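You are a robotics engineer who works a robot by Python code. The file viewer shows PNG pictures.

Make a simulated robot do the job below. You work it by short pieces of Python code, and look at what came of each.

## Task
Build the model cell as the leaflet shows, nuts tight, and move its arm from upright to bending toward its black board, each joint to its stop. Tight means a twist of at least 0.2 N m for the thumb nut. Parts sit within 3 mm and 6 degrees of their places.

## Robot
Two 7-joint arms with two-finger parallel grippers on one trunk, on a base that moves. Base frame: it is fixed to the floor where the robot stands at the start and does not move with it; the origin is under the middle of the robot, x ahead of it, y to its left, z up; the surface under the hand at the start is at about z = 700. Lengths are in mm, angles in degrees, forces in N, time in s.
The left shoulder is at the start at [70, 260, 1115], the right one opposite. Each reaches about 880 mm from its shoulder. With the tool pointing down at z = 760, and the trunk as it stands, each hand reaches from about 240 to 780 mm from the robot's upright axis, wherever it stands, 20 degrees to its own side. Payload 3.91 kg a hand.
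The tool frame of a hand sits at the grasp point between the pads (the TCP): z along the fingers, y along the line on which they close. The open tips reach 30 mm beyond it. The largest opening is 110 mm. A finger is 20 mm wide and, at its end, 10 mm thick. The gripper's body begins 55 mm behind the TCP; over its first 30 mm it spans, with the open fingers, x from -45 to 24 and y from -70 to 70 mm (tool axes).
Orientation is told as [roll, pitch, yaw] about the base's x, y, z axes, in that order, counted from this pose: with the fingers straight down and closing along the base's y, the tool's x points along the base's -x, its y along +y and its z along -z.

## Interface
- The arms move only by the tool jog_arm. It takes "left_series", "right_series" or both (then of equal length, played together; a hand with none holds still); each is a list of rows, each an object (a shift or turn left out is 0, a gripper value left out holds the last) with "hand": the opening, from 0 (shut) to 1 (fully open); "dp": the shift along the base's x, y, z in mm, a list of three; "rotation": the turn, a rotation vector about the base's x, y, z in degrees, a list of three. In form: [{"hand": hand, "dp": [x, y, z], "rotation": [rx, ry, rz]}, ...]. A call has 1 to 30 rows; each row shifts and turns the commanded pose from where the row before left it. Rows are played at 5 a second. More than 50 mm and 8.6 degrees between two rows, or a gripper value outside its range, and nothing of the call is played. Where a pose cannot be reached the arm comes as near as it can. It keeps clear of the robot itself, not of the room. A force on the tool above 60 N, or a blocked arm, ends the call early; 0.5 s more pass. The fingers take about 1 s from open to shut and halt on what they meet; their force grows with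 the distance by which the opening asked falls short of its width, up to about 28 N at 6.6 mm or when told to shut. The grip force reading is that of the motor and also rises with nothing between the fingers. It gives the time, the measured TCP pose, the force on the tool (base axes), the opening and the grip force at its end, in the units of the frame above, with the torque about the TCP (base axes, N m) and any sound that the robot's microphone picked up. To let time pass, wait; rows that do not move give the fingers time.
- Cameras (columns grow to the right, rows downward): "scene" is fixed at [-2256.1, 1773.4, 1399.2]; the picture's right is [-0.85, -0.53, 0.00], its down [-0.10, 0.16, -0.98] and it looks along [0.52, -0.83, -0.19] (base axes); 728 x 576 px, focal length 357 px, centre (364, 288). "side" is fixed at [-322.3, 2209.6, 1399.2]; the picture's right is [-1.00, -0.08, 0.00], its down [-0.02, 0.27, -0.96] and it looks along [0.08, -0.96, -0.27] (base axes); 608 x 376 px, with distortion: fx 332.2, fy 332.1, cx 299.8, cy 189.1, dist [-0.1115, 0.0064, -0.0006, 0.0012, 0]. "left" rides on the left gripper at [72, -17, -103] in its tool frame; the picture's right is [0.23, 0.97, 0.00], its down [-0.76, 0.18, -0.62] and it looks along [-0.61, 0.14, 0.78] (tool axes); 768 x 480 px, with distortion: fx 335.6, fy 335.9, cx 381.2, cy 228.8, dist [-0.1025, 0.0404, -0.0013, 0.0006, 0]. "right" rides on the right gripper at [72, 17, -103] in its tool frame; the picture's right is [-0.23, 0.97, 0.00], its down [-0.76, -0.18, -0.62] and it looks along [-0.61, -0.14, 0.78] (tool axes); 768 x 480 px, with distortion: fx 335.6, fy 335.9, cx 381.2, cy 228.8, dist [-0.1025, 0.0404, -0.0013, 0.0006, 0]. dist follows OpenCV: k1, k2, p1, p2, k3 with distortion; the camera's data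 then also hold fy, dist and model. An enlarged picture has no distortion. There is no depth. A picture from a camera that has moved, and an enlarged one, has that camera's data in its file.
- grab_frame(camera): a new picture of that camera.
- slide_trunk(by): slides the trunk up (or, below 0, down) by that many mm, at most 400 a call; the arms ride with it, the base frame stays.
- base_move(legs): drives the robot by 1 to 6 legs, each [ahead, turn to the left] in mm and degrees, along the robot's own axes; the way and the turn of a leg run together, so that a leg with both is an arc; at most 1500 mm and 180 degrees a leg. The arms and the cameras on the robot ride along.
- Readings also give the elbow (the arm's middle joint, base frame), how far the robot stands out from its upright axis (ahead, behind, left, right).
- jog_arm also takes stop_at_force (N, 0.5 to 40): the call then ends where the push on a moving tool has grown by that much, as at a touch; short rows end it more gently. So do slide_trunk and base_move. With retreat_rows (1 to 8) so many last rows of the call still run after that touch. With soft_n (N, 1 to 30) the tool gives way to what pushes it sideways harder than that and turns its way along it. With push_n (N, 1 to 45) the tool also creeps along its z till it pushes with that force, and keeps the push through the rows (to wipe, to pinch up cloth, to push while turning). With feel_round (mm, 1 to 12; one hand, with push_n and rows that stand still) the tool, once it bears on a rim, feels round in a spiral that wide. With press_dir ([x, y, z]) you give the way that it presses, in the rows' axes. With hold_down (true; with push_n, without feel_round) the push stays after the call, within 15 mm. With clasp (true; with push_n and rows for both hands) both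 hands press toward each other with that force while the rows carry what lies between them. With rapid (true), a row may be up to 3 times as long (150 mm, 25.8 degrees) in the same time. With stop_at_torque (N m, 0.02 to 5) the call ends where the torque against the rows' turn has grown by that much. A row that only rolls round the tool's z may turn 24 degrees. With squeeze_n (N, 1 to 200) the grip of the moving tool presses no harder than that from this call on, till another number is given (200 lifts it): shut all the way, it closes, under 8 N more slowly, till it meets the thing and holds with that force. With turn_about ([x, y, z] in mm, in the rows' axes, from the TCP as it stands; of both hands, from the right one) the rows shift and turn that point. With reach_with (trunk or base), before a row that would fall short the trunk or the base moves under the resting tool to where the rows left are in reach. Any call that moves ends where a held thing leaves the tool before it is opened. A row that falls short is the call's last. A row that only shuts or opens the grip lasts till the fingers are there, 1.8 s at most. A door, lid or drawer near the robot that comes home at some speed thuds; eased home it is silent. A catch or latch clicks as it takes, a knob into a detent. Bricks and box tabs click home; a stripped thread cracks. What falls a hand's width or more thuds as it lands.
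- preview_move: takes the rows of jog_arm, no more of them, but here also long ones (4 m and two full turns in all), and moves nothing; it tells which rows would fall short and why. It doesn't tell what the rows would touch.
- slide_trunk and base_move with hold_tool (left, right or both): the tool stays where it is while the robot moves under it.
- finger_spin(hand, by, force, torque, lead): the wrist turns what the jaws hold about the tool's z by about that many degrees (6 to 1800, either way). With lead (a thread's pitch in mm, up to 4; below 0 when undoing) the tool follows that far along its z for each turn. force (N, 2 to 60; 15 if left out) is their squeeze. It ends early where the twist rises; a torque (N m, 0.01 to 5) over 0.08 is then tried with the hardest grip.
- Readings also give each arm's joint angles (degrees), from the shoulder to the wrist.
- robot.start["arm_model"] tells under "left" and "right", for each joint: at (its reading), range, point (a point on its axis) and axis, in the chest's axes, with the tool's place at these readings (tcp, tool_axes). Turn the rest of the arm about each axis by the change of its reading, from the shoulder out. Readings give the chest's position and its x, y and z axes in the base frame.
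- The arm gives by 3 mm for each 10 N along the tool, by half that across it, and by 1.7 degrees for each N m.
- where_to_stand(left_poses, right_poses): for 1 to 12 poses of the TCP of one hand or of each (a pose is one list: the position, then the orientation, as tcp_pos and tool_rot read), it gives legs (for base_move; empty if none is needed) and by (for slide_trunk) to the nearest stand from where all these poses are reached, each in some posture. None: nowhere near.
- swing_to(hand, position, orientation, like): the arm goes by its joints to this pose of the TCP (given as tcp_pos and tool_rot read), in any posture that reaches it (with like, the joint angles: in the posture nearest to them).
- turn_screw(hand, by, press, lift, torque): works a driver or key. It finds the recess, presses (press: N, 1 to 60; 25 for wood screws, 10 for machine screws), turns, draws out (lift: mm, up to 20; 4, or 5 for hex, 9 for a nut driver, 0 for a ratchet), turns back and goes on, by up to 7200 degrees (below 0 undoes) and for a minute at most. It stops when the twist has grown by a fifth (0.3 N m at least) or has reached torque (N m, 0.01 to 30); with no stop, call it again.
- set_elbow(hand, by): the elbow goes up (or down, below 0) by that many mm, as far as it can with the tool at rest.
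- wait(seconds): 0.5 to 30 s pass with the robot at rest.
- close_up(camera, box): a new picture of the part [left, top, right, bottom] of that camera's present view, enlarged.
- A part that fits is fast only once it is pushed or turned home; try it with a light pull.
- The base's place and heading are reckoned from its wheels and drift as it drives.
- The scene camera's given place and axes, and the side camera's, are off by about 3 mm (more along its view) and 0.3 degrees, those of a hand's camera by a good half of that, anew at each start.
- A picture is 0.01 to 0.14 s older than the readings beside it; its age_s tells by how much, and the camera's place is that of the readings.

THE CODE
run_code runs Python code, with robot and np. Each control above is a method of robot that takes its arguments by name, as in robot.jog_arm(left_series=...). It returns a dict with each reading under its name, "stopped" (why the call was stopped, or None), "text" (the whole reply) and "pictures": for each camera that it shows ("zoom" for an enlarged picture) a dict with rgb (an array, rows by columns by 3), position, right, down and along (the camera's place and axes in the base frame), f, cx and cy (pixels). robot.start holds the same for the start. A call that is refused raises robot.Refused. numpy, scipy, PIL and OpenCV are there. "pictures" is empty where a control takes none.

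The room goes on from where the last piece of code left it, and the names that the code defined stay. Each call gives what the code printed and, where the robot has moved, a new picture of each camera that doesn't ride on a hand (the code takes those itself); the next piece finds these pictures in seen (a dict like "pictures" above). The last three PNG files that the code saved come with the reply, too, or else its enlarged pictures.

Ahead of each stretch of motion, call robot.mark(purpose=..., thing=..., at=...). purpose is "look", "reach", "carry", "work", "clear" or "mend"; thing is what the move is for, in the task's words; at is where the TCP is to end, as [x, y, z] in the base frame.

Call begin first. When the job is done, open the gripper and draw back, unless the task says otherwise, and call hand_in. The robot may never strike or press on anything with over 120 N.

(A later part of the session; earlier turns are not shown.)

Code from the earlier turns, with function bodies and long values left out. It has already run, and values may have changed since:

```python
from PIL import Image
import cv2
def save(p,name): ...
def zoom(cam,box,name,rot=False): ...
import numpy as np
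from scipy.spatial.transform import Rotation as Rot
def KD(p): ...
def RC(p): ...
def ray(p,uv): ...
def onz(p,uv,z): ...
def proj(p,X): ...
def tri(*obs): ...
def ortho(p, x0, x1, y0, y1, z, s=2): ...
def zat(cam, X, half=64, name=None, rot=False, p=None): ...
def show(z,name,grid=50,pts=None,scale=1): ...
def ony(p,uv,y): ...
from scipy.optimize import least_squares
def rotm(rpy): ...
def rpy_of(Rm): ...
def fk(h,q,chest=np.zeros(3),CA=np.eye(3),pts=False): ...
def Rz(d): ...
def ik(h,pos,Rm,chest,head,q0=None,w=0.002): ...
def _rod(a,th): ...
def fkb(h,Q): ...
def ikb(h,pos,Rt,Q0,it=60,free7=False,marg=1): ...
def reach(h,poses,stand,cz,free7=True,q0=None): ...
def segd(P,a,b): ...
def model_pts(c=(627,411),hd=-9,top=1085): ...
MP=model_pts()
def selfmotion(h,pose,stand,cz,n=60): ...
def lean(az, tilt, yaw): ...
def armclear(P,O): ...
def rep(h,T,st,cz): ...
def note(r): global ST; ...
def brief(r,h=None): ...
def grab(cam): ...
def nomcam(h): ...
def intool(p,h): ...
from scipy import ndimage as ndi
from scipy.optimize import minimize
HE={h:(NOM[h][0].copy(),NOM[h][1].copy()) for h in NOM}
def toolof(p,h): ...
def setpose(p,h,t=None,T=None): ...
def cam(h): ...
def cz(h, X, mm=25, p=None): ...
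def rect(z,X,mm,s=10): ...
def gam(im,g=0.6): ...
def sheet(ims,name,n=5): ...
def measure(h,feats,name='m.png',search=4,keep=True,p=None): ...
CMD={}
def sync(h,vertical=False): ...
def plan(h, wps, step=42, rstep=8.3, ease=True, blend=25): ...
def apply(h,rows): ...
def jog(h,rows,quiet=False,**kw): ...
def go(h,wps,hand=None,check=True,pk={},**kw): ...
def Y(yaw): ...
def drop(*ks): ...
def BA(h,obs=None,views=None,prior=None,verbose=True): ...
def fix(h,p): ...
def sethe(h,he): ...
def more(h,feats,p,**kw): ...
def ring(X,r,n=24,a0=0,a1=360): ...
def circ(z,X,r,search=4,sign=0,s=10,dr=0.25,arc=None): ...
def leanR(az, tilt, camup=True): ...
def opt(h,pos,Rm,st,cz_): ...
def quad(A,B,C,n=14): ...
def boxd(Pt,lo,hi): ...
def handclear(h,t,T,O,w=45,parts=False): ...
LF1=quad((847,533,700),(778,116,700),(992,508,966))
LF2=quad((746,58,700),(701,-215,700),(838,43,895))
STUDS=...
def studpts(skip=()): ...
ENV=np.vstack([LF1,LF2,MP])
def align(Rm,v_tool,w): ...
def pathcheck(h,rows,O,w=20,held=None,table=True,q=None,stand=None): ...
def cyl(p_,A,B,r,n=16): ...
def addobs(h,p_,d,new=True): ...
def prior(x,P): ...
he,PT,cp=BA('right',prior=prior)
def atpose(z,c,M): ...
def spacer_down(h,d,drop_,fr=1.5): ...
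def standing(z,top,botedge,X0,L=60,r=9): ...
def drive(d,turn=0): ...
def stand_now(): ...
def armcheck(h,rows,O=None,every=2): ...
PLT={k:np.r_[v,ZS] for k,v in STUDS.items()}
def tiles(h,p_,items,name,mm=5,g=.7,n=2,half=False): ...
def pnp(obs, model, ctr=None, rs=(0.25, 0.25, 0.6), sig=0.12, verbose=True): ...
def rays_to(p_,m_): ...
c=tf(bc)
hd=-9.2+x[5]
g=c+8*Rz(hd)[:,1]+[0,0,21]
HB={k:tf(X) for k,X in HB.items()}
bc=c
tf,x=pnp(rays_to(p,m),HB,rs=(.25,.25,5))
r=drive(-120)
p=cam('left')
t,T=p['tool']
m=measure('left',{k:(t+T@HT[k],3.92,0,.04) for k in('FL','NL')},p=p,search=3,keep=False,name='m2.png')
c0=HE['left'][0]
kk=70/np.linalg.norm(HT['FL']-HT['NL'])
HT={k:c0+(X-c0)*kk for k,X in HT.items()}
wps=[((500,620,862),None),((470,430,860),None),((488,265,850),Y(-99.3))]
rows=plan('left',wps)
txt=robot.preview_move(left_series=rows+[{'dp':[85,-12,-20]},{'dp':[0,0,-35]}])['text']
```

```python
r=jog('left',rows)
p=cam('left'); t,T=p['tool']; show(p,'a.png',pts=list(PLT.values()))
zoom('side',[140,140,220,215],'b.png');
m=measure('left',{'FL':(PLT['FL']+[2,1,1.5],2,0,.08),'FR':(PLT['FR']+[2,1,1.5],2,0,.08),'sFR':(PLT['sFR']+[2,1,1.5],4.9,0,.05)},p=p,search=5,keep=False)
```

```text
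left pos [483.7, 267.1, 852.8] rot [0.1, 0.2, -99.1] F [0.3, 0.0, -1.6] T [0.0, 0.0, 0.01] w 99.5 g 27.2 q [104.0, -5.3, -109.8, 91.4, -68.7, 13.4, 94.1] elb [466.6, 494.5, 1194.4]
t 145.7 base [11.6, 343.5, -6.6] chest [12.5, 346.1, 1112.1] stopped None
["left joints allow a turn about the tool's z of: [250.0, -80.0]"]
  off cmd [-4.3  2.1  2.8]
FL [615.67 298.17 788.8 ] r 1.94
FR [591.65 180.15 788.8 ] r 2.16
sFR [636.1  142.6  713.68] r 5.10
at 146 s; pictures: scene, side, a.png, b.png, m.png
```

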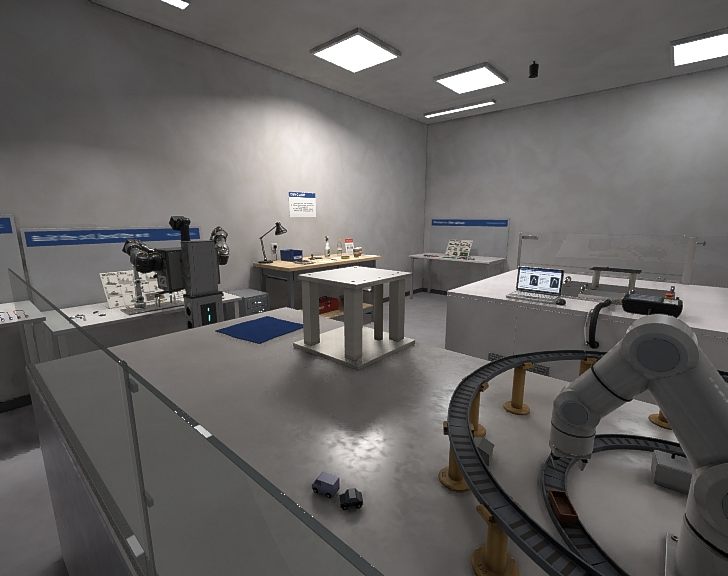

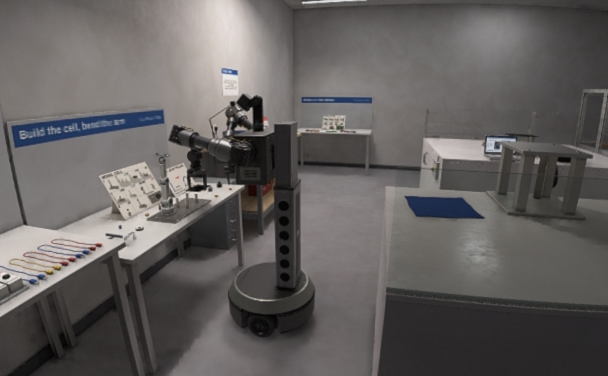

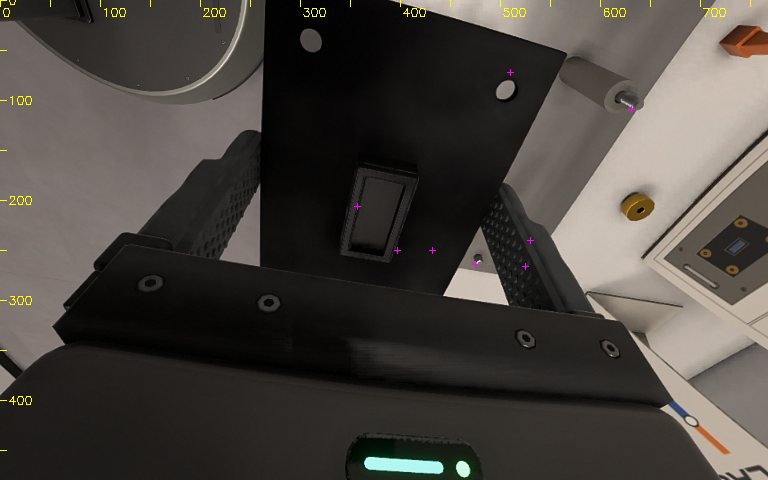

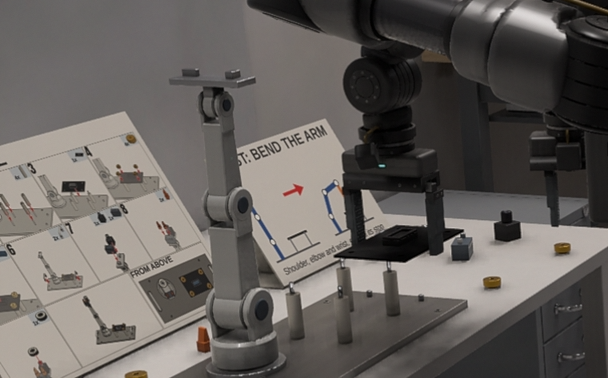

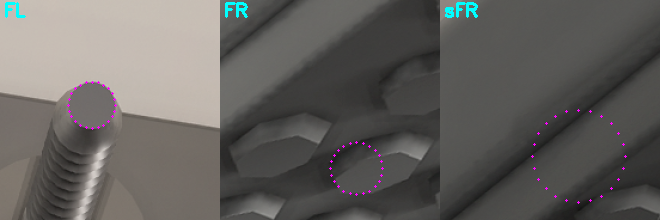

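```python
PLT['nut3']=PT['nut3'].copy()
m2=measure('left',{'nut3':(PLT['nut3']+[2,2,1.5],12.45,0,.03),'pFR':(PLT['pFR']+[2,2,1.5],2.2,0,.15)},p=p,search=4,keep=False)
m2['FL']=m['FL']
tf,x=pnp(rays_to(p,m2),PLT,rs=(.15,.15,.3))
SV={k:tf(PLT[k]) for k in STUDS}; print(SV)
u=SV['FL']-SV['NL']; hd=np.degrees(np.arctan2(u[1],u[0])); v=HT['FL']-HT['NL']; w_=Y(-90)@v; hb=np.degrees(np.arctan2(w_[1],w_[0]))
Rb=Y(-90+hd-hb); tg=(SV['FL']+SV['NL'])/2+[0,0,3+5]-Rb@((HT['FL']+HT['NL'])/2); print(hd,hb,tg)
fix('left',p); CMD['left'][1]=Rot.from_matrix([p['tool'][1],rotm(ST['left_tool_rot'])]).mean().as_matrix()
r=go('left',[(tg+[-8,1,22],Rb),(tg,None)],pk={'step':30,'blend':8})
p=cam('left'); t,T=p['tool']
ZZ=tiles('left',p,{k:t+T@HT[k] for k in HT},'b.png',mm=6,g=.6)
zoom('side',[160,175,205,215],'c.png');
```

```text
nut3 [730.62 188.19 714.11] r 12.40
pFR [592.42 120.45 721.74] r 2.32
shift [3.71 2.32 0.34] turn [-0.02  0.06  0.24] res {'nut3': np.float64(0.02), 'pFR': np.float64(0.02), 'FL': np.float64(0.0)}
{'FL': array([616.62, 297.87, 787.64]), 'NL': array([547.46, 308.89, 787.7 ]), 'FR': array([598.38, 183.51, 787.7 ]), 'NR': array([529.21, 194.51, 787.76])}
-9.047812561644458 0.11086946914133482 [573.92 254.32 816.36]
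left pos [573.7, 254.4, 813.0] rot [0.2, -0.2, -99.1] F [0.1, 0.0, -2.4] T [0.01, 0.04, -0.01] w 99.5 g 27.5 q [98.8, -11.1, -118.5, 63.8, -65.7, 20.6, 74.7] elb [458.2, 455.6, 1155.1]
t 147.2 base [11.6, 343.5, -6.6] chest [12.4, 346.0, 1112.3] stopped None
["left joints allow a turn about the tool's z of: [270.0, -110.0]"]
  off cmd [-0.22  0.08 -3.36]
at 147 s; pictures: scene, side, m.png, b.png, c.png
```

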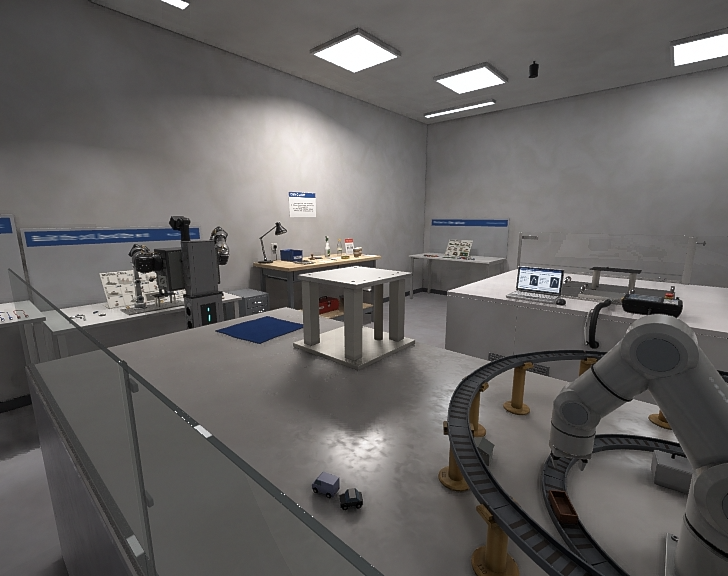

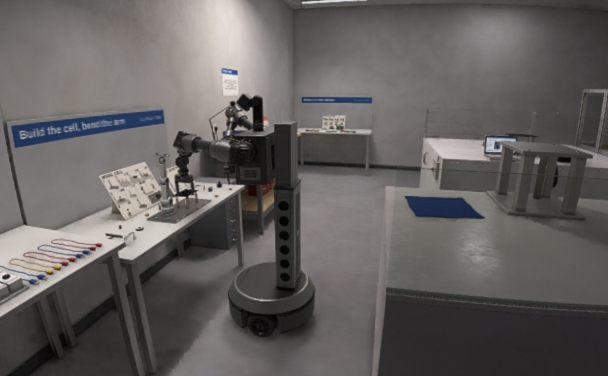

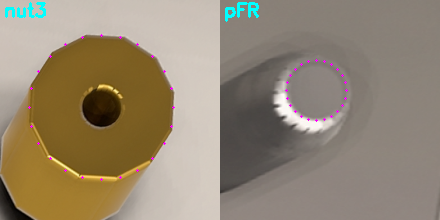

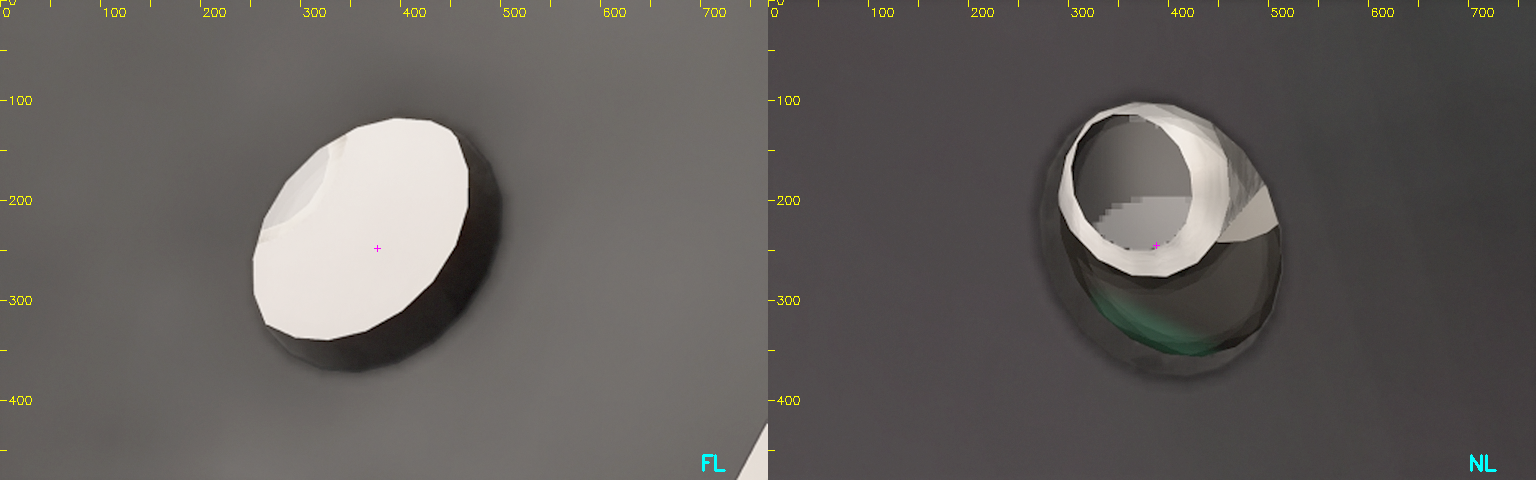

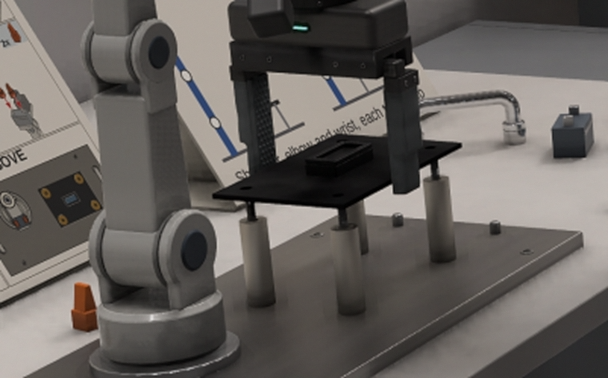

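```python
zs_=t[2]-20.7-4.7
ims=[]
for k in('FL','NL'):
    H=t+T@HT[k]; im=rect(ZZ[k],(H[0],H[1],zs_),8,35).copy()
    for rr in(2,3): cv2.circle(im,(280,280),35*rr,(255,0,255),1)
    ims.append(im)
sheet(ims,'a.png'); print(t,rpy_of(T),onz(ZZ['NL'],(363,182),zs_)-(t+T@HT['NL']))
```

```text
[574.96 252.58 814.31] [  0.18  -0.28 -99.09] [-1.48  1.01 -4.36]
at 147 s; pictures: a.png
```

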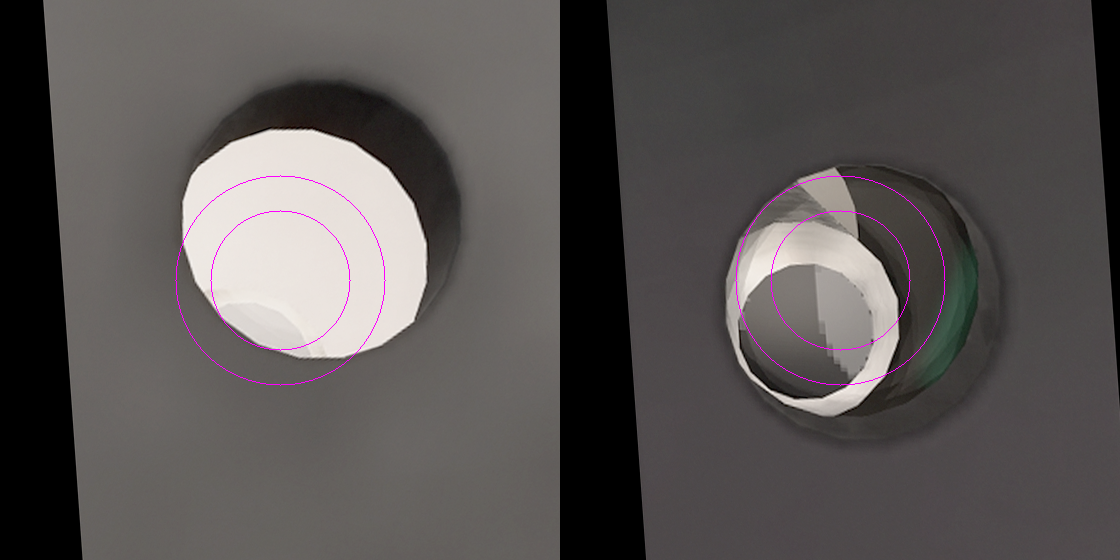

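```python
z0=ST['left_tcp_pos'][2]
rows=[{'dp':[-1.75,0.7,0]},{'dp':[0,0,-2]}]+[{'dp':[0,0,-3]}]*7
r=jog('left',rows,stop_at_force=4); print('went',z0-r['left_tcp_pos'][2])
p=cam('left'); t,T=p['tool']
ZZ=tiles('left',p,{k:t+T@HT[k] for k in HT},'b.png',mm=12,g=.6)
zoom('side',[160,175,205,215],'c.png');
```

```text
left pos [571.7, 255.4, 798.9] rot [0.2, -0.2, -99.2] F [-0.1, -0.1, -2.2] T [0.03, 0.0, -0.01] w 99.5 g 27.0 q [97.8, -11.5, -120.5, 64.0, -63.5, 20.3, 75.6] elb [459.7, 454.1, 1148.8]
t 149.4 base [11.6, 343.5, -6.6] chest [11.5, 345.1, 1113.1] stopped stopped in row 8 (left hand): the force on the tool changed by as much as was asked; the commanded pose now lies on the row's line, as far along as the tool got
["left joints allow a turn about the tool's z of: [270.0, -110.0]", "stopped in row 8 (left hand): the force on the tool changed by as much as was asked; the commanded pose now lies on the row's line, as far along as the tool got"]
  off cmd [-0.47  0.38  5.54]
went 14.100000000000023
at 149 s; pictures: scene, side, b.png, c.png
```

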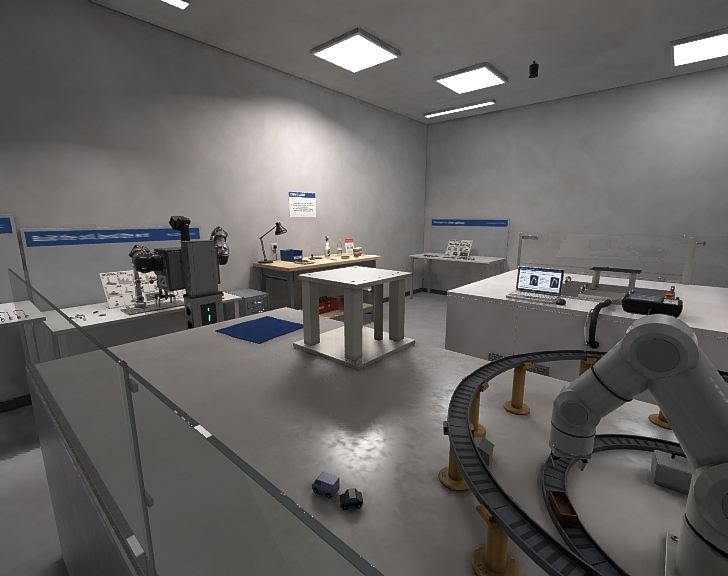

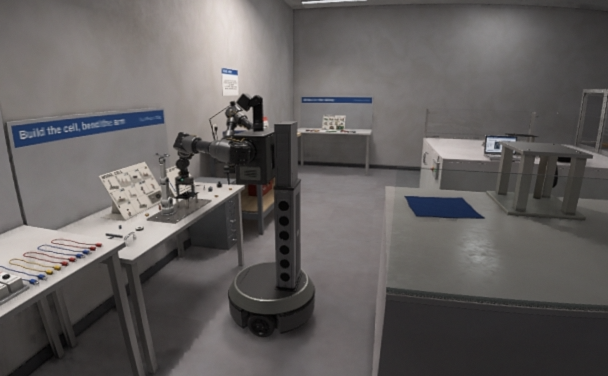

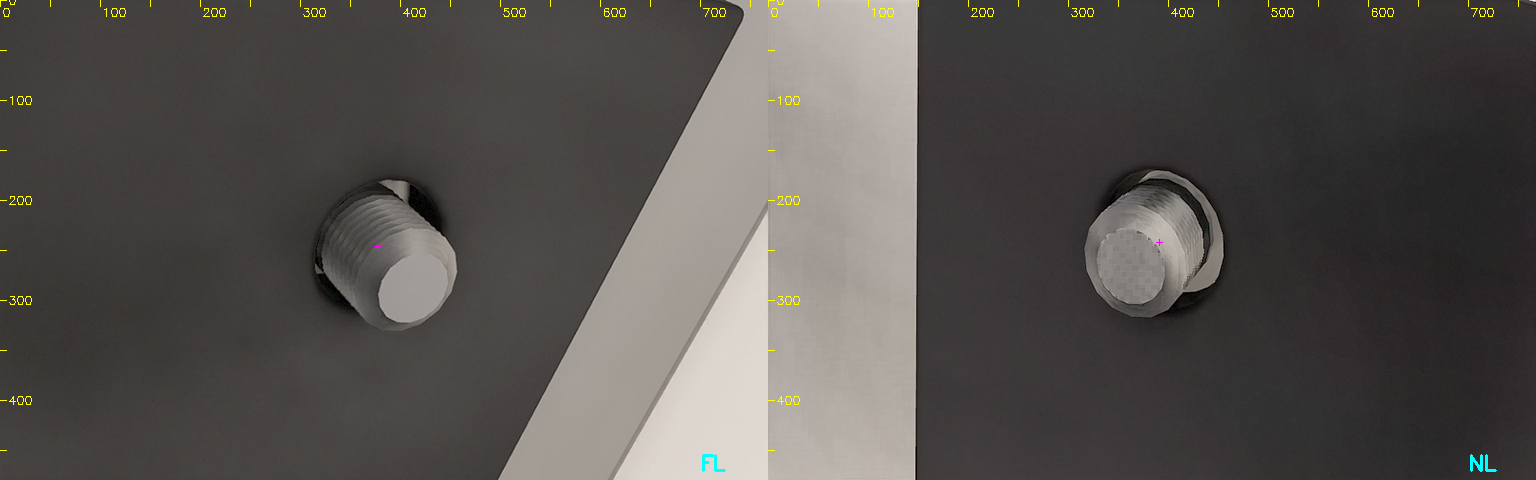

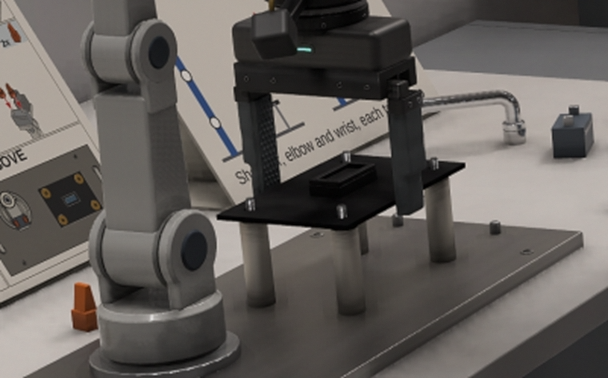

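```python
o1,d1=ray(ZZ['FL'],(413,288)); o2,d2=ray(ZZ['NL'],(363,267))
zz=least_squares(lambda z_:np.linalg.norm(onz(ZZ['FL'],(413,288),z_[0])-onz(ZZ['NL'],(363,267),z_[0]))-70.0,[788]).x[0]
offs=[onz(ZZ[k],uv,zz)-(t+T@HT[k]) for k,uv in(('FL',(413,288)),('NL',(363,267)))]; print(zz,offs)
d=np.mean(offs,0)
r=jog('left',[{'dp':[d[0],d[1],0.3]},{},{'dp':[0,0,-2]},{'dp':[0,0,-2]},{'dp':[0,0,-2]},{'dp':[0,0,-2]}],stop_at_force=5); went=z0-r['left_tcp_pos'][2]; print('went',went)
```

```text
787.9069593701153 [array([-0.29, -0.11,  7.98]), array([-0.26,  0.03,  8.38])]
left pos [572.0, 255.0, 794.7] rot [0.2, -0.2, -99.2] F [-1.0, 0.4, -1.8] T [0.01, -0.03, 0.01] w 99.5 g 27.6 q [97.3, -11.5, -120.6, 63.7, -63.4, 20.0, 75.4] elb [457.1, 455.2, 1144.1]
t 151.3 base [11.6, 343.5, -6.6] chest [11.5, 345.2, 1113.0] stopped stopped in row 6 (left hand): the force on the tool changed by as much as was asked; the commanded pose now lies on the row's line, as far along as the tool got
["left joints allow a turn about the tool's z of: [260.0, -110.0]", "stopped in row 6 (left hand): the force on the tool changed by as much as was asked; the commanded pose now lies on the row's line, as far along as the tool got"]
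  off cmd [ 0.57 -0.36  3.5 ]
went 18.299999999999955
at 151 s; pictures: scene, side
```

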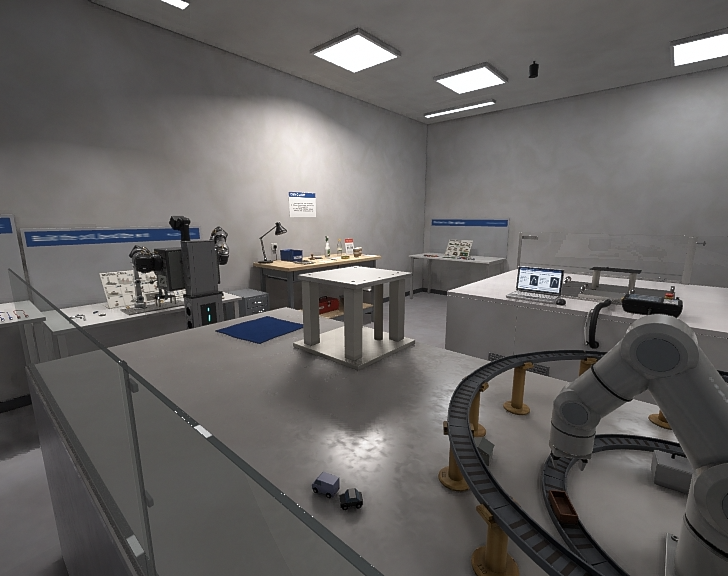

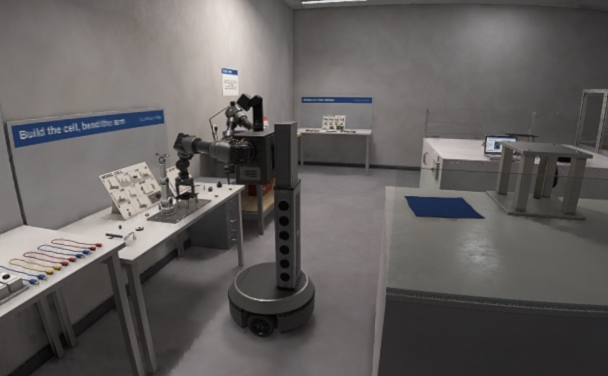

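```python
robot.mark(purpose='clear',thing='black board',at=[572,255,850])
r=jog('left',[{'hand':1.0}],quiet=True)
p=cam('left'); t,T=p['tool']
ZZ=tiles('left',p,{k:t+T@HT[k] for k in HT},'b.png',mm=12,g=.6)
zoom('side',[163,185,200,208],'c.png');
print(r['left_tcp_pos'],t)
```

```text
[572.1, 254.8, 794.6] [573.64 253.54 796.48]
at 152 s; pictures: scene, side, b.png, c.png
```

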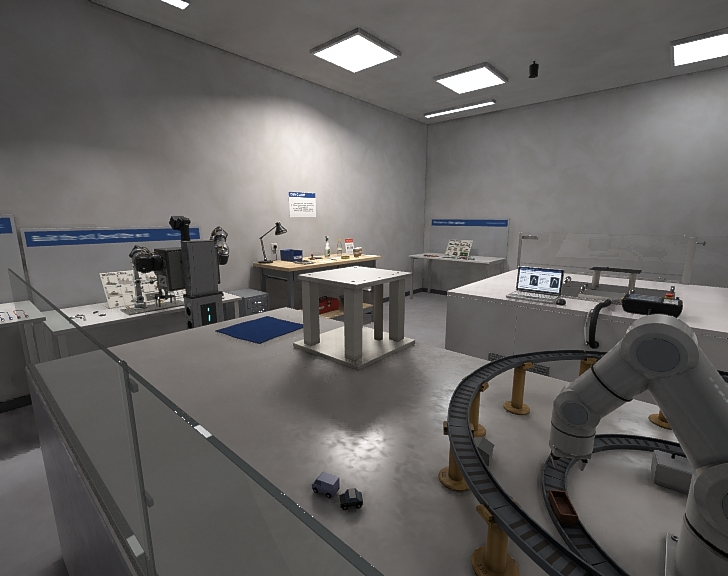

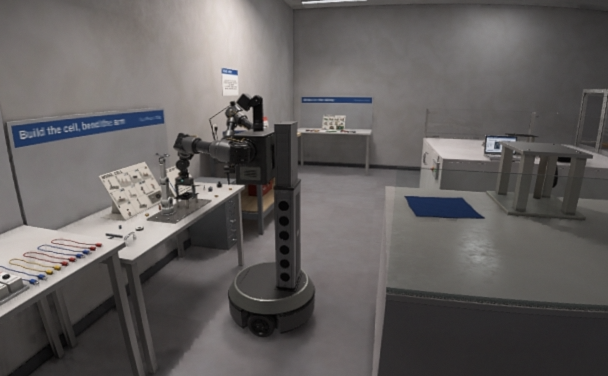

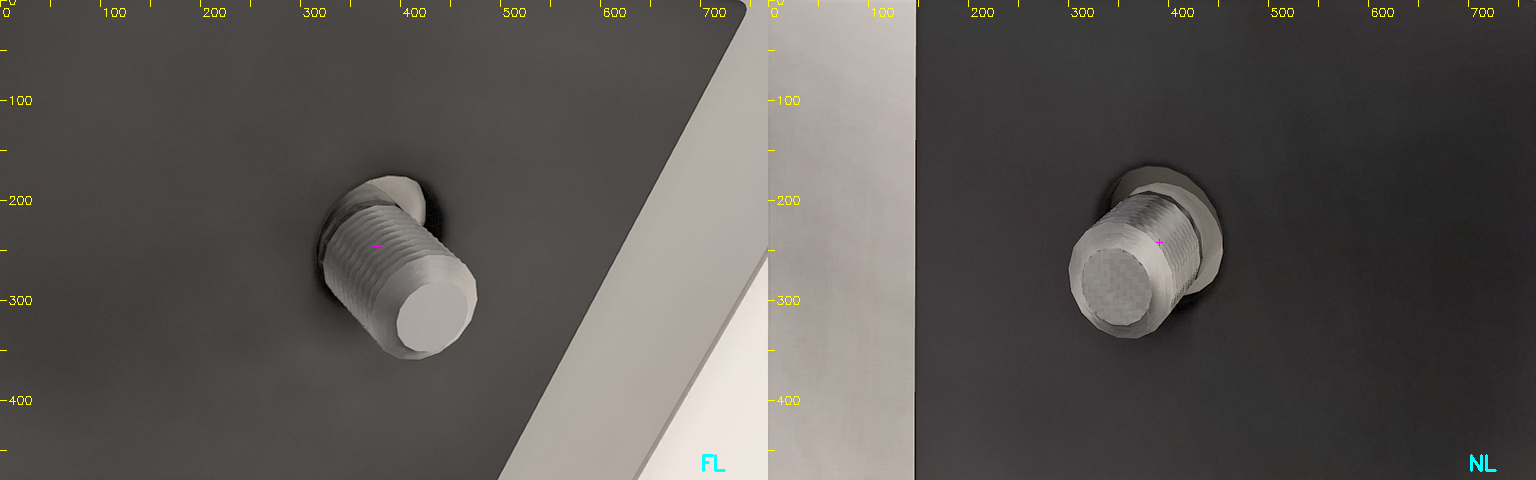

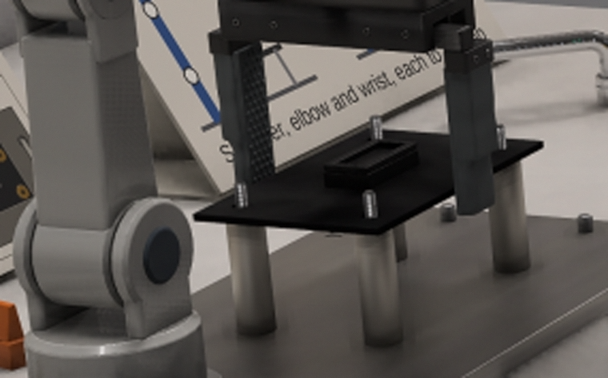

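```python
def boxlines(lo,hi):
    c=np.array([[x,y,z_] for x in(lo[0],hi[0]) for y in(lo[1],hi[1]) for z_ in(lo[2],hi[2])],float)
    return [(c[i],c[j]) for i in range(8) for j in range(i+1,8) if (c[i]!=c[j]).sum()==1]
def draw(z,lines,name,scale=2,col=(255,0,255),g=.6):
    im=cv2.resize(gam(z['rgb'],g),None,fx=scale,fy=scale,interpolation=cv2.INTER_CUBIC)
    for a_,b_ in lines:
        q=(proj(z,[a_,b_])+.5)*scale-.5; cv2.line(im,tuple(np.round(q[0]).astype(int)),tuple(np.round(q[1]).astype(int)),col,1,cv2.LINE_AA)
    if name: Image.fromarray(im).save(name)
    return im
z=robot.close_up(camera='side',box=[150,148,215,205])['pictures']['zoom']
print('stud px',proj(z,[PLT['FL'],PLT['NL']]))
sh=np.array([8.5,0,-4])
L=[(t+T@a_+sh,t+T@b_+sh) for a_,b_ in boxlines((-45,-70,-85),(24,70,-55))]
draw(z,L,'a.png'); Zs=z
z=robot.close_up(camera='scene',box=[125,255,170,305])['pictures']['zoom']; draw(z,[(t+T@a_,t+T@b_) for a_,b_ in boxlines((-45,-70,-85),(24,70,-55))],'b.png',scale=1.6); Zc=z
```

```text
stud px [[270.05 320.02]
 [334.51 325.17]]
at 152 s; pictures: a.png, b.png
```

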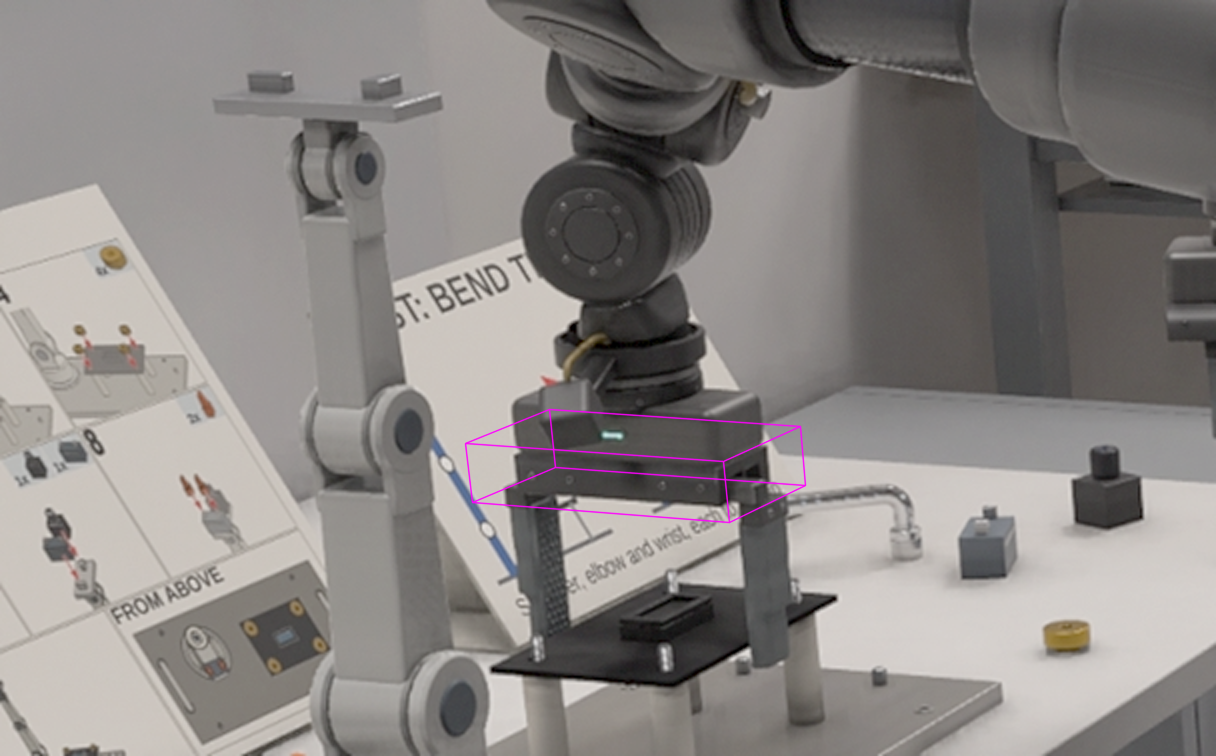

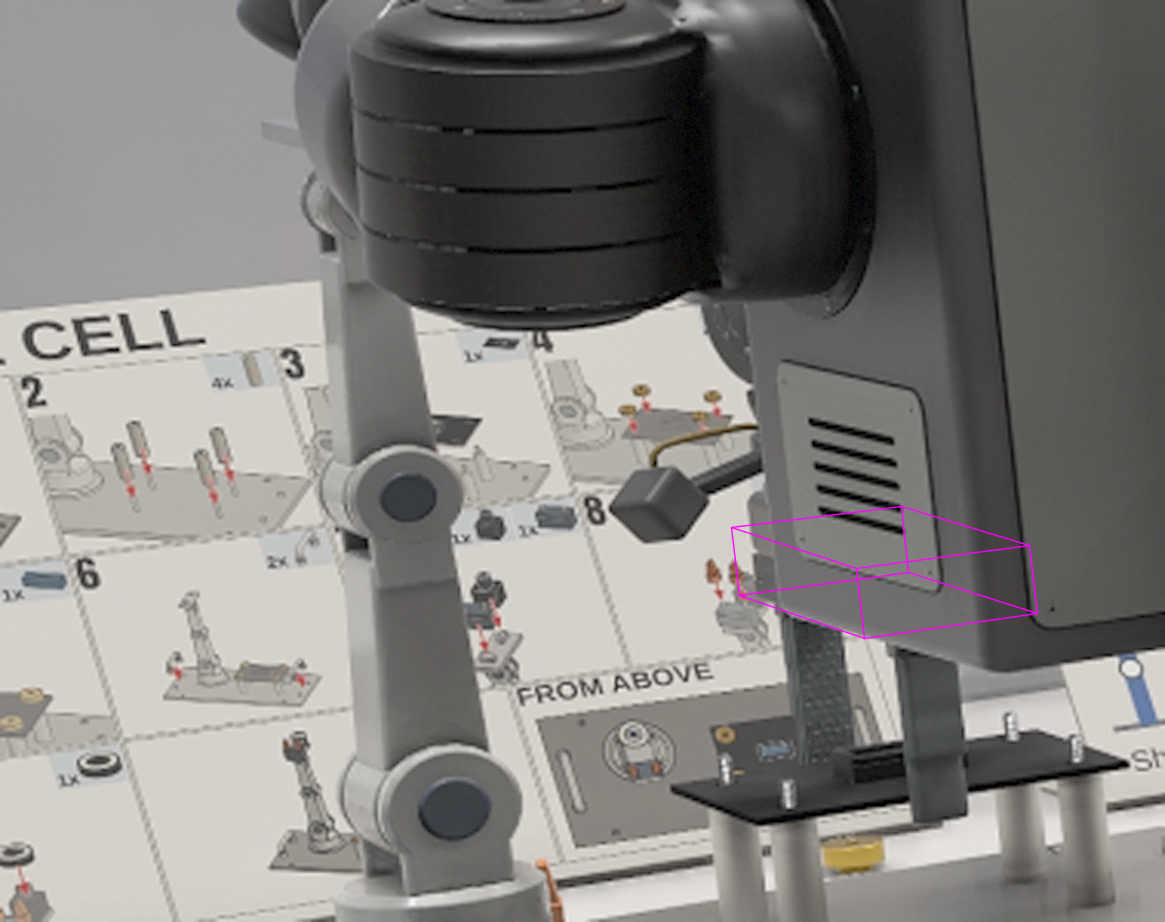

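```python
for nm,a_,b_ in(('shoulder',(457,710),(454,808)),('elbow',(408,431),(409,497)),('FLtip',(538,640),(726,757)),('NLtip',(666,648),(789,783))):
    print(nm,tri((Zs,np.array(a_)/2),(Zc,np.array(b_)/1.6)))
def handclear(h,t,T,O,w=45,parts=False):
    Pt=(O-t)@T; s=17 if h=='right' else -17
    d={'fing':min(boxd(Pt,(-10,w/2,0),(10,w/2+11,30)).min(),boxd(Pt,(-10,-w/2-11,0),(10,-w/2,30)).min(),boxd(Pt,(-11,w/2,-65),(11,w/2+16,8)).min(),boxd(Pt,(-11,-w/2-16,-65),(11,-w/2,8)).min()),
       'body':boxd(Pt,(-45,-59,-115),(25,59,-55)).min(),'cam':(np.linalg.norm(Pt-[80,s,-113],axis=1)-24).min(),'wrist':(segd(Pt,np.array([0,0,-130.]),np.array([0,0,-190.]))-45).min()}
    return d if parts else min(d.values())
BRD=quad(*(np.array([569.4,244.2,774.3])+Rz(-9.3)@np.array(v) for v in((-50,-75,0),(50,-75,0),(-50,75,0))),n=10)
ENV=np.vstack([LF1,LF2,MP,BRD,studpts()])
sync('left',True); t=CMD['left'][0]
wps=[(t+[0,0,62],None),((475,275,868),None),((468,440,868),Y(-125)),((540,625,860),Y(-165))]
rows=plan('left',wps); rows[6]['hand']=46/110; pathcheck('left',rows,ENV,w=110); armcheck('left',rows); print(robot.preview_move(left_series=rows)['text'])
```

```text
shoulder (array([597.46, 415.68, 791.26]), array([0.07, 0.07]))
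elbow (array([606.56, 413.71, 921.55]), array([0.43, 0.43]))
FLtip (array([614.06, 296.11, 788.05]), array([0.58, 0.58]))
NLtip (array([545.83, 306.39, 787.73]), array([0.51, 0.51]))
clearance along path [11, 46, 57, 58, 50, 52, 65, 67, 67, 65, 73, 92, 117, 131]
arm clearance ['36..55', '62..83', '82..92', '63..63', '65..65', '79..79', '129..129', '144..144']
every row is in reach
at 152 s; pictures: scene, side
```

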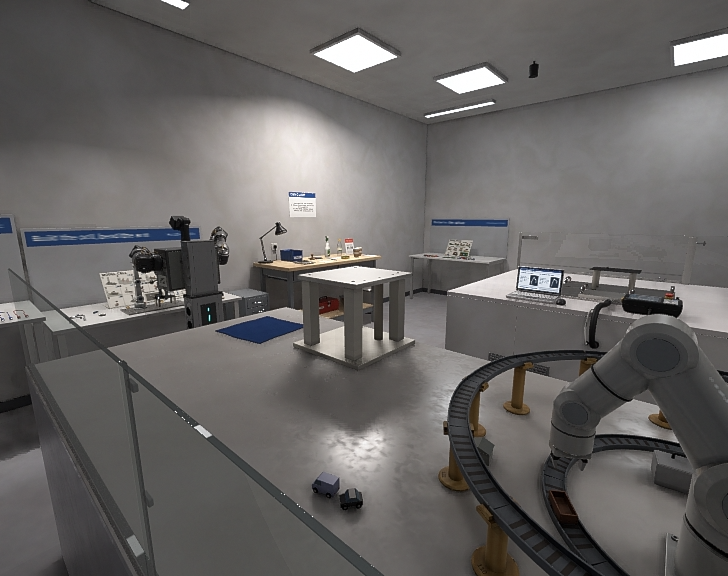

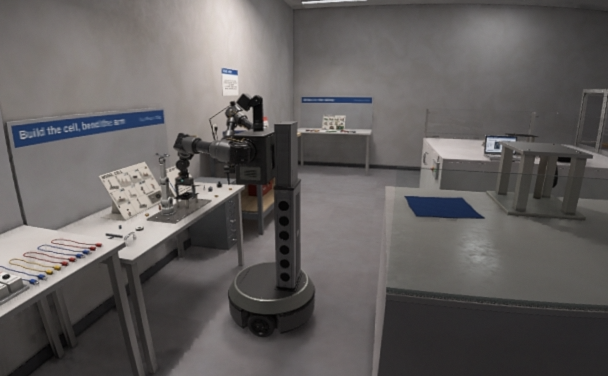

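```python
r=jog('left',rows,quiet=True)
robot.mark(purpose='reach',thing='thumb nut',at=[728,185,732])
r=drive(206)
sync('right',True); sync('left',True)
wps=[((640,60,850),None),((728,185,800),Y(85))]
rows=plan('right',wps); pathcheck('right',rows,ENV,w=44)
r=go('right',wps,hand=44)
p=cam('right'); show(p,'a.png')
m=measure('right',{'nut3':(PLT['nut3'],12.45,0,.03)},p=p,search=6,keep=False)
```

```text
left pos [744.3, 599.9, 861.0] rot [0.2, -0.2, -164.9] F [-0.6, -0.5, -0.7] T [0.0, 0.01, -0.02] w 45.9 g 0.1 q [113.3, 43.1, -125.7, 109.8, -66.2, 9.7, -5.1] elb [613.8, 781.3, 1213.4]
right pos [520.1, 11.2, 827.9] rot [0.1, -0.1, 100.4] F [-0.1, -0.2, -0.5] T [0.03, -0.01, -0.03] w 43.6 g 0.0 q [120.3, 29.9, -146.6, 143.7, -44.4, -12.1, 78.4] elb [535.6, -150.7, 1262.2]
t 157.1 base [214.1, 323.1, -6.4] chest [215.3, 322.6, 1114.9] stopped None
clearance along path [134, 117, 110, 94, 65, 58, 68, 58]
right pos [726.5, 185.4, 801.8] rot [0.0, 0.1, 85.1] F [0.7, -0.2, 0.2] T [-0.01, 0.0, -0.03] w 43.6 g 0.0 q [101.5, 6.1, -120.1, 92.0, -61.0, 10.6, 84.0] elb [628.4, -0.1, 1171.3]
t 159.2 base [214.0, 323.1, -6.4] chest [213.1, 322.3, 1112.5] stopped None
["right joints allow a turn about the tool's z of: [90.0, -270.0]"]
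  off cmd [-1.5  0.4  1.8]
nut3 [728.43 185.92 712.61] r 12.43
at 159 s; pictures: scene, side, a.png, m.png
```

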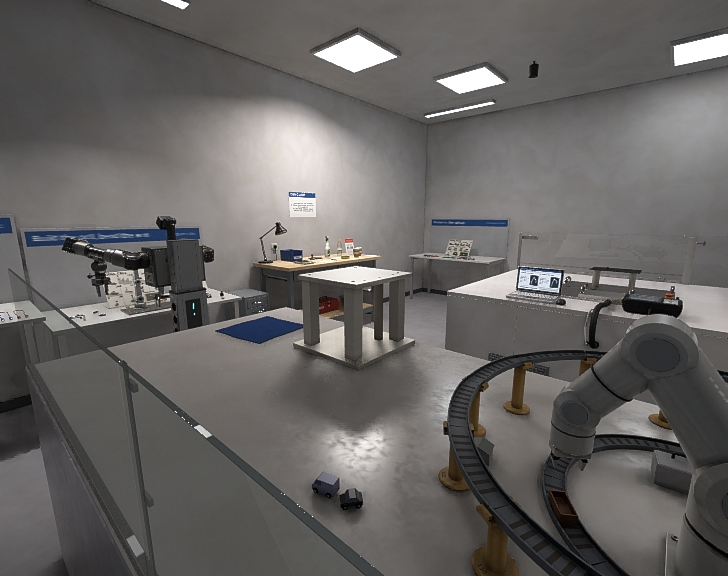

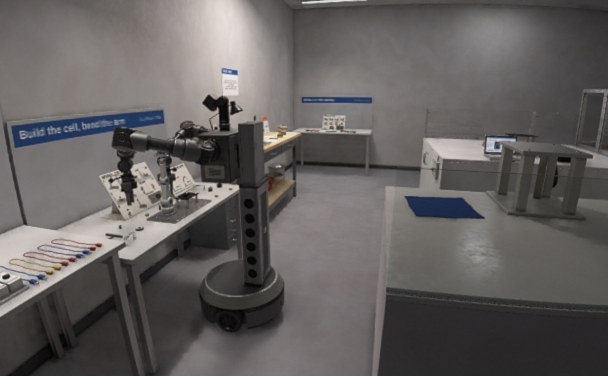

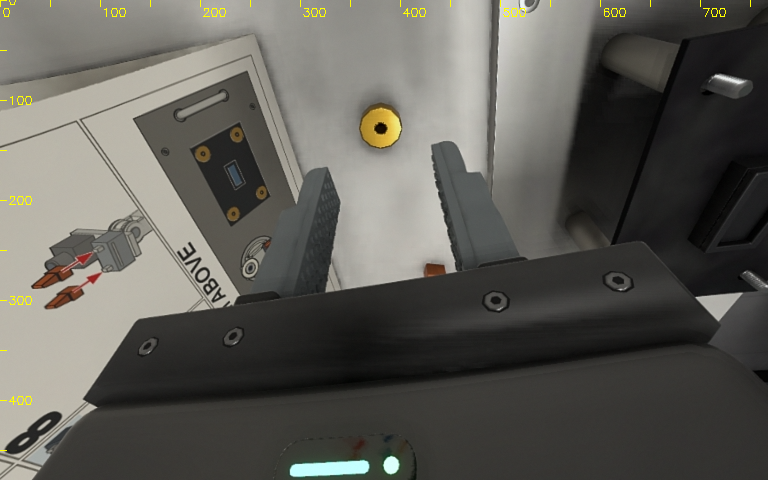

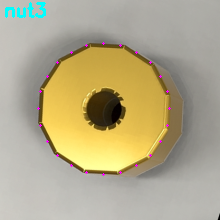

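```python
def polyfit(z,X,verts,search=3,angs=np.arange(-15,15,1.5),s=12,ang0=0,scale=True,mask=None,name=None,mm=None):
    # fits a flat polygon (list of xy vertices, closed) at height X[2]; returns centre, angle, scale
    X=np.array(X,float); V=np.array(verts,float); mm=mm or np.abs(V).max()*1.42+search+2
    im=rect(z,X,mm,s); f_=gam(im).astype(np.float32); f_=ndi.gaussian_filter(f_,(1.3,1.3,0)); gy,gx=np.gradient(f_,axis=(0,1))
    Ps=[];Ns=[]
    for i in range(len(V)):
        if mask is not None and not mask[i]: continue
        a_,b_=V[i],V[(i+1)%len(V)]; n=max(3,int(np.linalg.norm(b_-a_)/.8)); e=(b_-a_)/np.linalg.norm(b_-a_)
        for u in np.linspace(.15,.85,n): Ps.append(a_+(b_-a_)*u); Ns.append([e[1],-e[0]])
    Ps=np.array(Ps);Ns=np.array(Ns)
    def sc(dx,dy,an,k,sat=True):
        R2=Rz(an)[:2,:2]; P=Ps@R2.T*k; N=Ns@R2.T
        ys=(mm-(np.asarray(dx)[...,None]+P[:,0]))*s; xs=(mm-(np.asarray(dy)[...,None]+P[:,1]))*s; v2=0;t2=0
        for ch in range(3):
            a_=ndi.map_coordinates(gx[...,ch],[ys,xs],order=1); b_=ndi.map_coordinates(gy[...,ch],[ys,xs],order=1)
            v2=v2+(a_*N[:,1]+b_*N[:,0])**2; t2=t2+a_**2+b_**2
        v=np.sqrt(v2/3)*(v2/(t2+1e-6))**4
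        return (v/(v+1.)).mean(-1) if sat else np.sqrt(v+1e-6).mean(-1)
    o=np.arange(-search,search+.01,.15); DX,DY=np.meshgrid(o,o); best=(-1,)
    for an in angs+ang0:
        v=sc(DX,DY,an,1); i=v.argmax()
        if v.flat[i]>best[0]: best=(v.flat[i],DX.flat[i],DY.flat[i],an)
    x0=np.array([best[1],best[2],best[3],1.])
    res=minimize(lambda x:-sc(x[0:1],x[1:2],x[2],x[3] if scale else 1,False)[0],x0,method='Nelder-Mead',options={'initial_simplex':x0+np.r_[np.zeros((1,4)),np.diag([.08,.08,.6,.006])]})
    dx,dy,an,k=res.x
    if not scale: k=1
    W=V@Rz(an)[:2,:2].T*k+[dx,dy]; im=gam(im,.8).copy()
    for q in W: cv2.drawMarker(im,(int(round((mm-q[1])*s)),int(round((mm-q[0])*s))),(255,0,255),cv2.MARKER_CROSS,9,1)
    cv2.drawMarker(im,(int(round((mm-dy)*s)),int(round((mm-dx)*s))),(0,255,0),cv2.MARKER_CROSS,9,1)
    if name: Image.fromarray(im).save(name)
    return X+[dx,dy,0],an,k,im
def gon(r): a=np.radians(np.arange(12)*30+15); return np.c_[np.cos(a),np.sin(a)]*r   # flats face 0, 30, ...
z=cz('right',m['nut3'],18,p); c,an,k,im=polyfit(z,m['nut3'],gon(12.8),search=1.5,s=20,name='a.png'); print(c,an,k,p['position'])
```

```text
[728.43 185.87 712.61] -3.169480385986166 0.9966732869927781 [704.34 114.65 902.3 ]
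at 159 s; pictures: a.png
```

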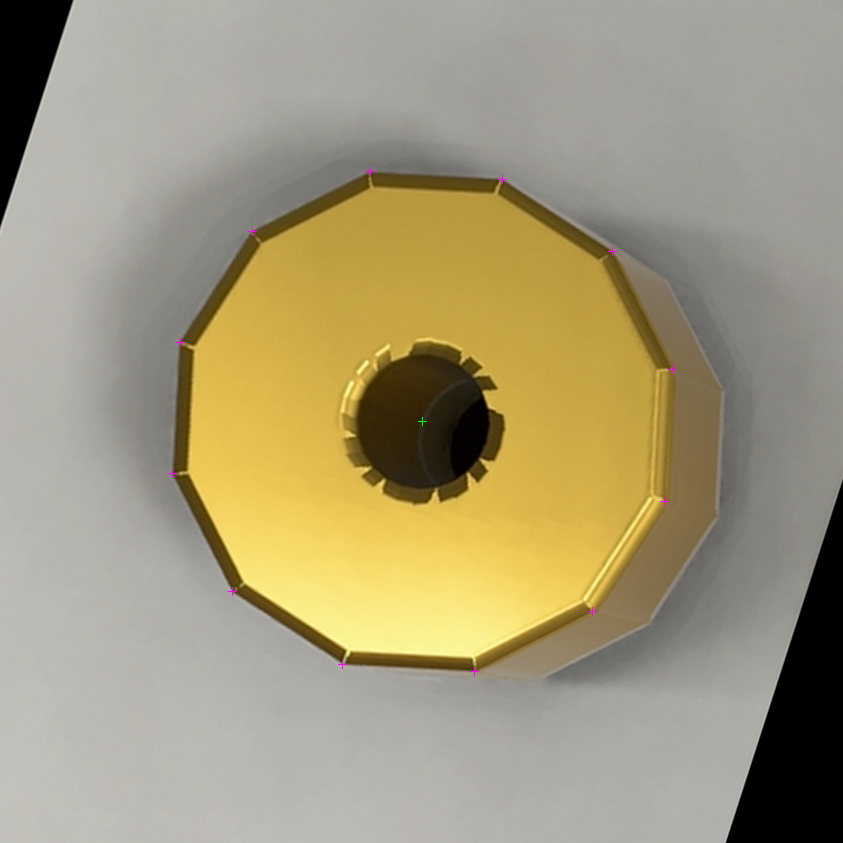

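```python
def along(p_,X,zz): o=np.array(p_['position']); return o+(np.array(X)-o)*(zz-o[2])/(X[2]-o[2])
def near_yaw(yaw,an,per=30): return an+np.round((yaw-an)/per)*per
fix('right',p); cN=along(p,c,709.5); yw=near_yaw(85,an); p0,c0_=p,c
r=go('right',[((cN[0],cN[1],742),Y(yw))],pk={'step':25},quiet=True)
r=jog('right',[{'dp':[0,0,-3.3]}]*3,stop_at_force=4)
p=cam('right'); t,T=p['tool']
z=cz('right',cN,18,p); c,an2,k2,im=polyfit(z,cN,gon(13),search=3,s=20,ang0=an,angs=np.arange(-3,3.1,1.5),name='a.png'); print(c,an2,k2,t,T.T@(c-t))
h1,h2=p0['position'][2]-712.61,p['position'][2]-709.5; a1,a2=12.8*k/h1,13*k2/h2; dz=p0['position'][2]-p['position'][2]
H2=dz*a1/(a2-a1); print('radius',a2*H2,'z',p['position'][2]-H2)
```

```text
right pos [729.1, 188.7, 730.6] rot [-0.2, -0.1, 86.9] F [0.3, -0.3, -0.5] T [0.01, -0.02, 0.0] w 43.6 g 0.0 q [93.5, 4.3, -123.0, 86.1, -57.4, 5.5, 79.0] elb [628.8, 11.8, 1117.7]
t 161.4 base [214.0, 323.1, -6.4] chest [213.3, 322.5, 1112.5] stopped None
["right joints allow a turn about the tool's z of: [100.0, -260.0]"]
  off cmd [ 0.28  1.66 -1.5 ]
[728.82 187.89 709.5 ] -2.933969563989747 1.000886070228499 [728.72 188.24 730.1 ] [ 0.42 -0.06 20.6 ]
radius 12.891679192870646 z 710.6136229730367
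at 161 s; pictures: scene, side, a.png
```

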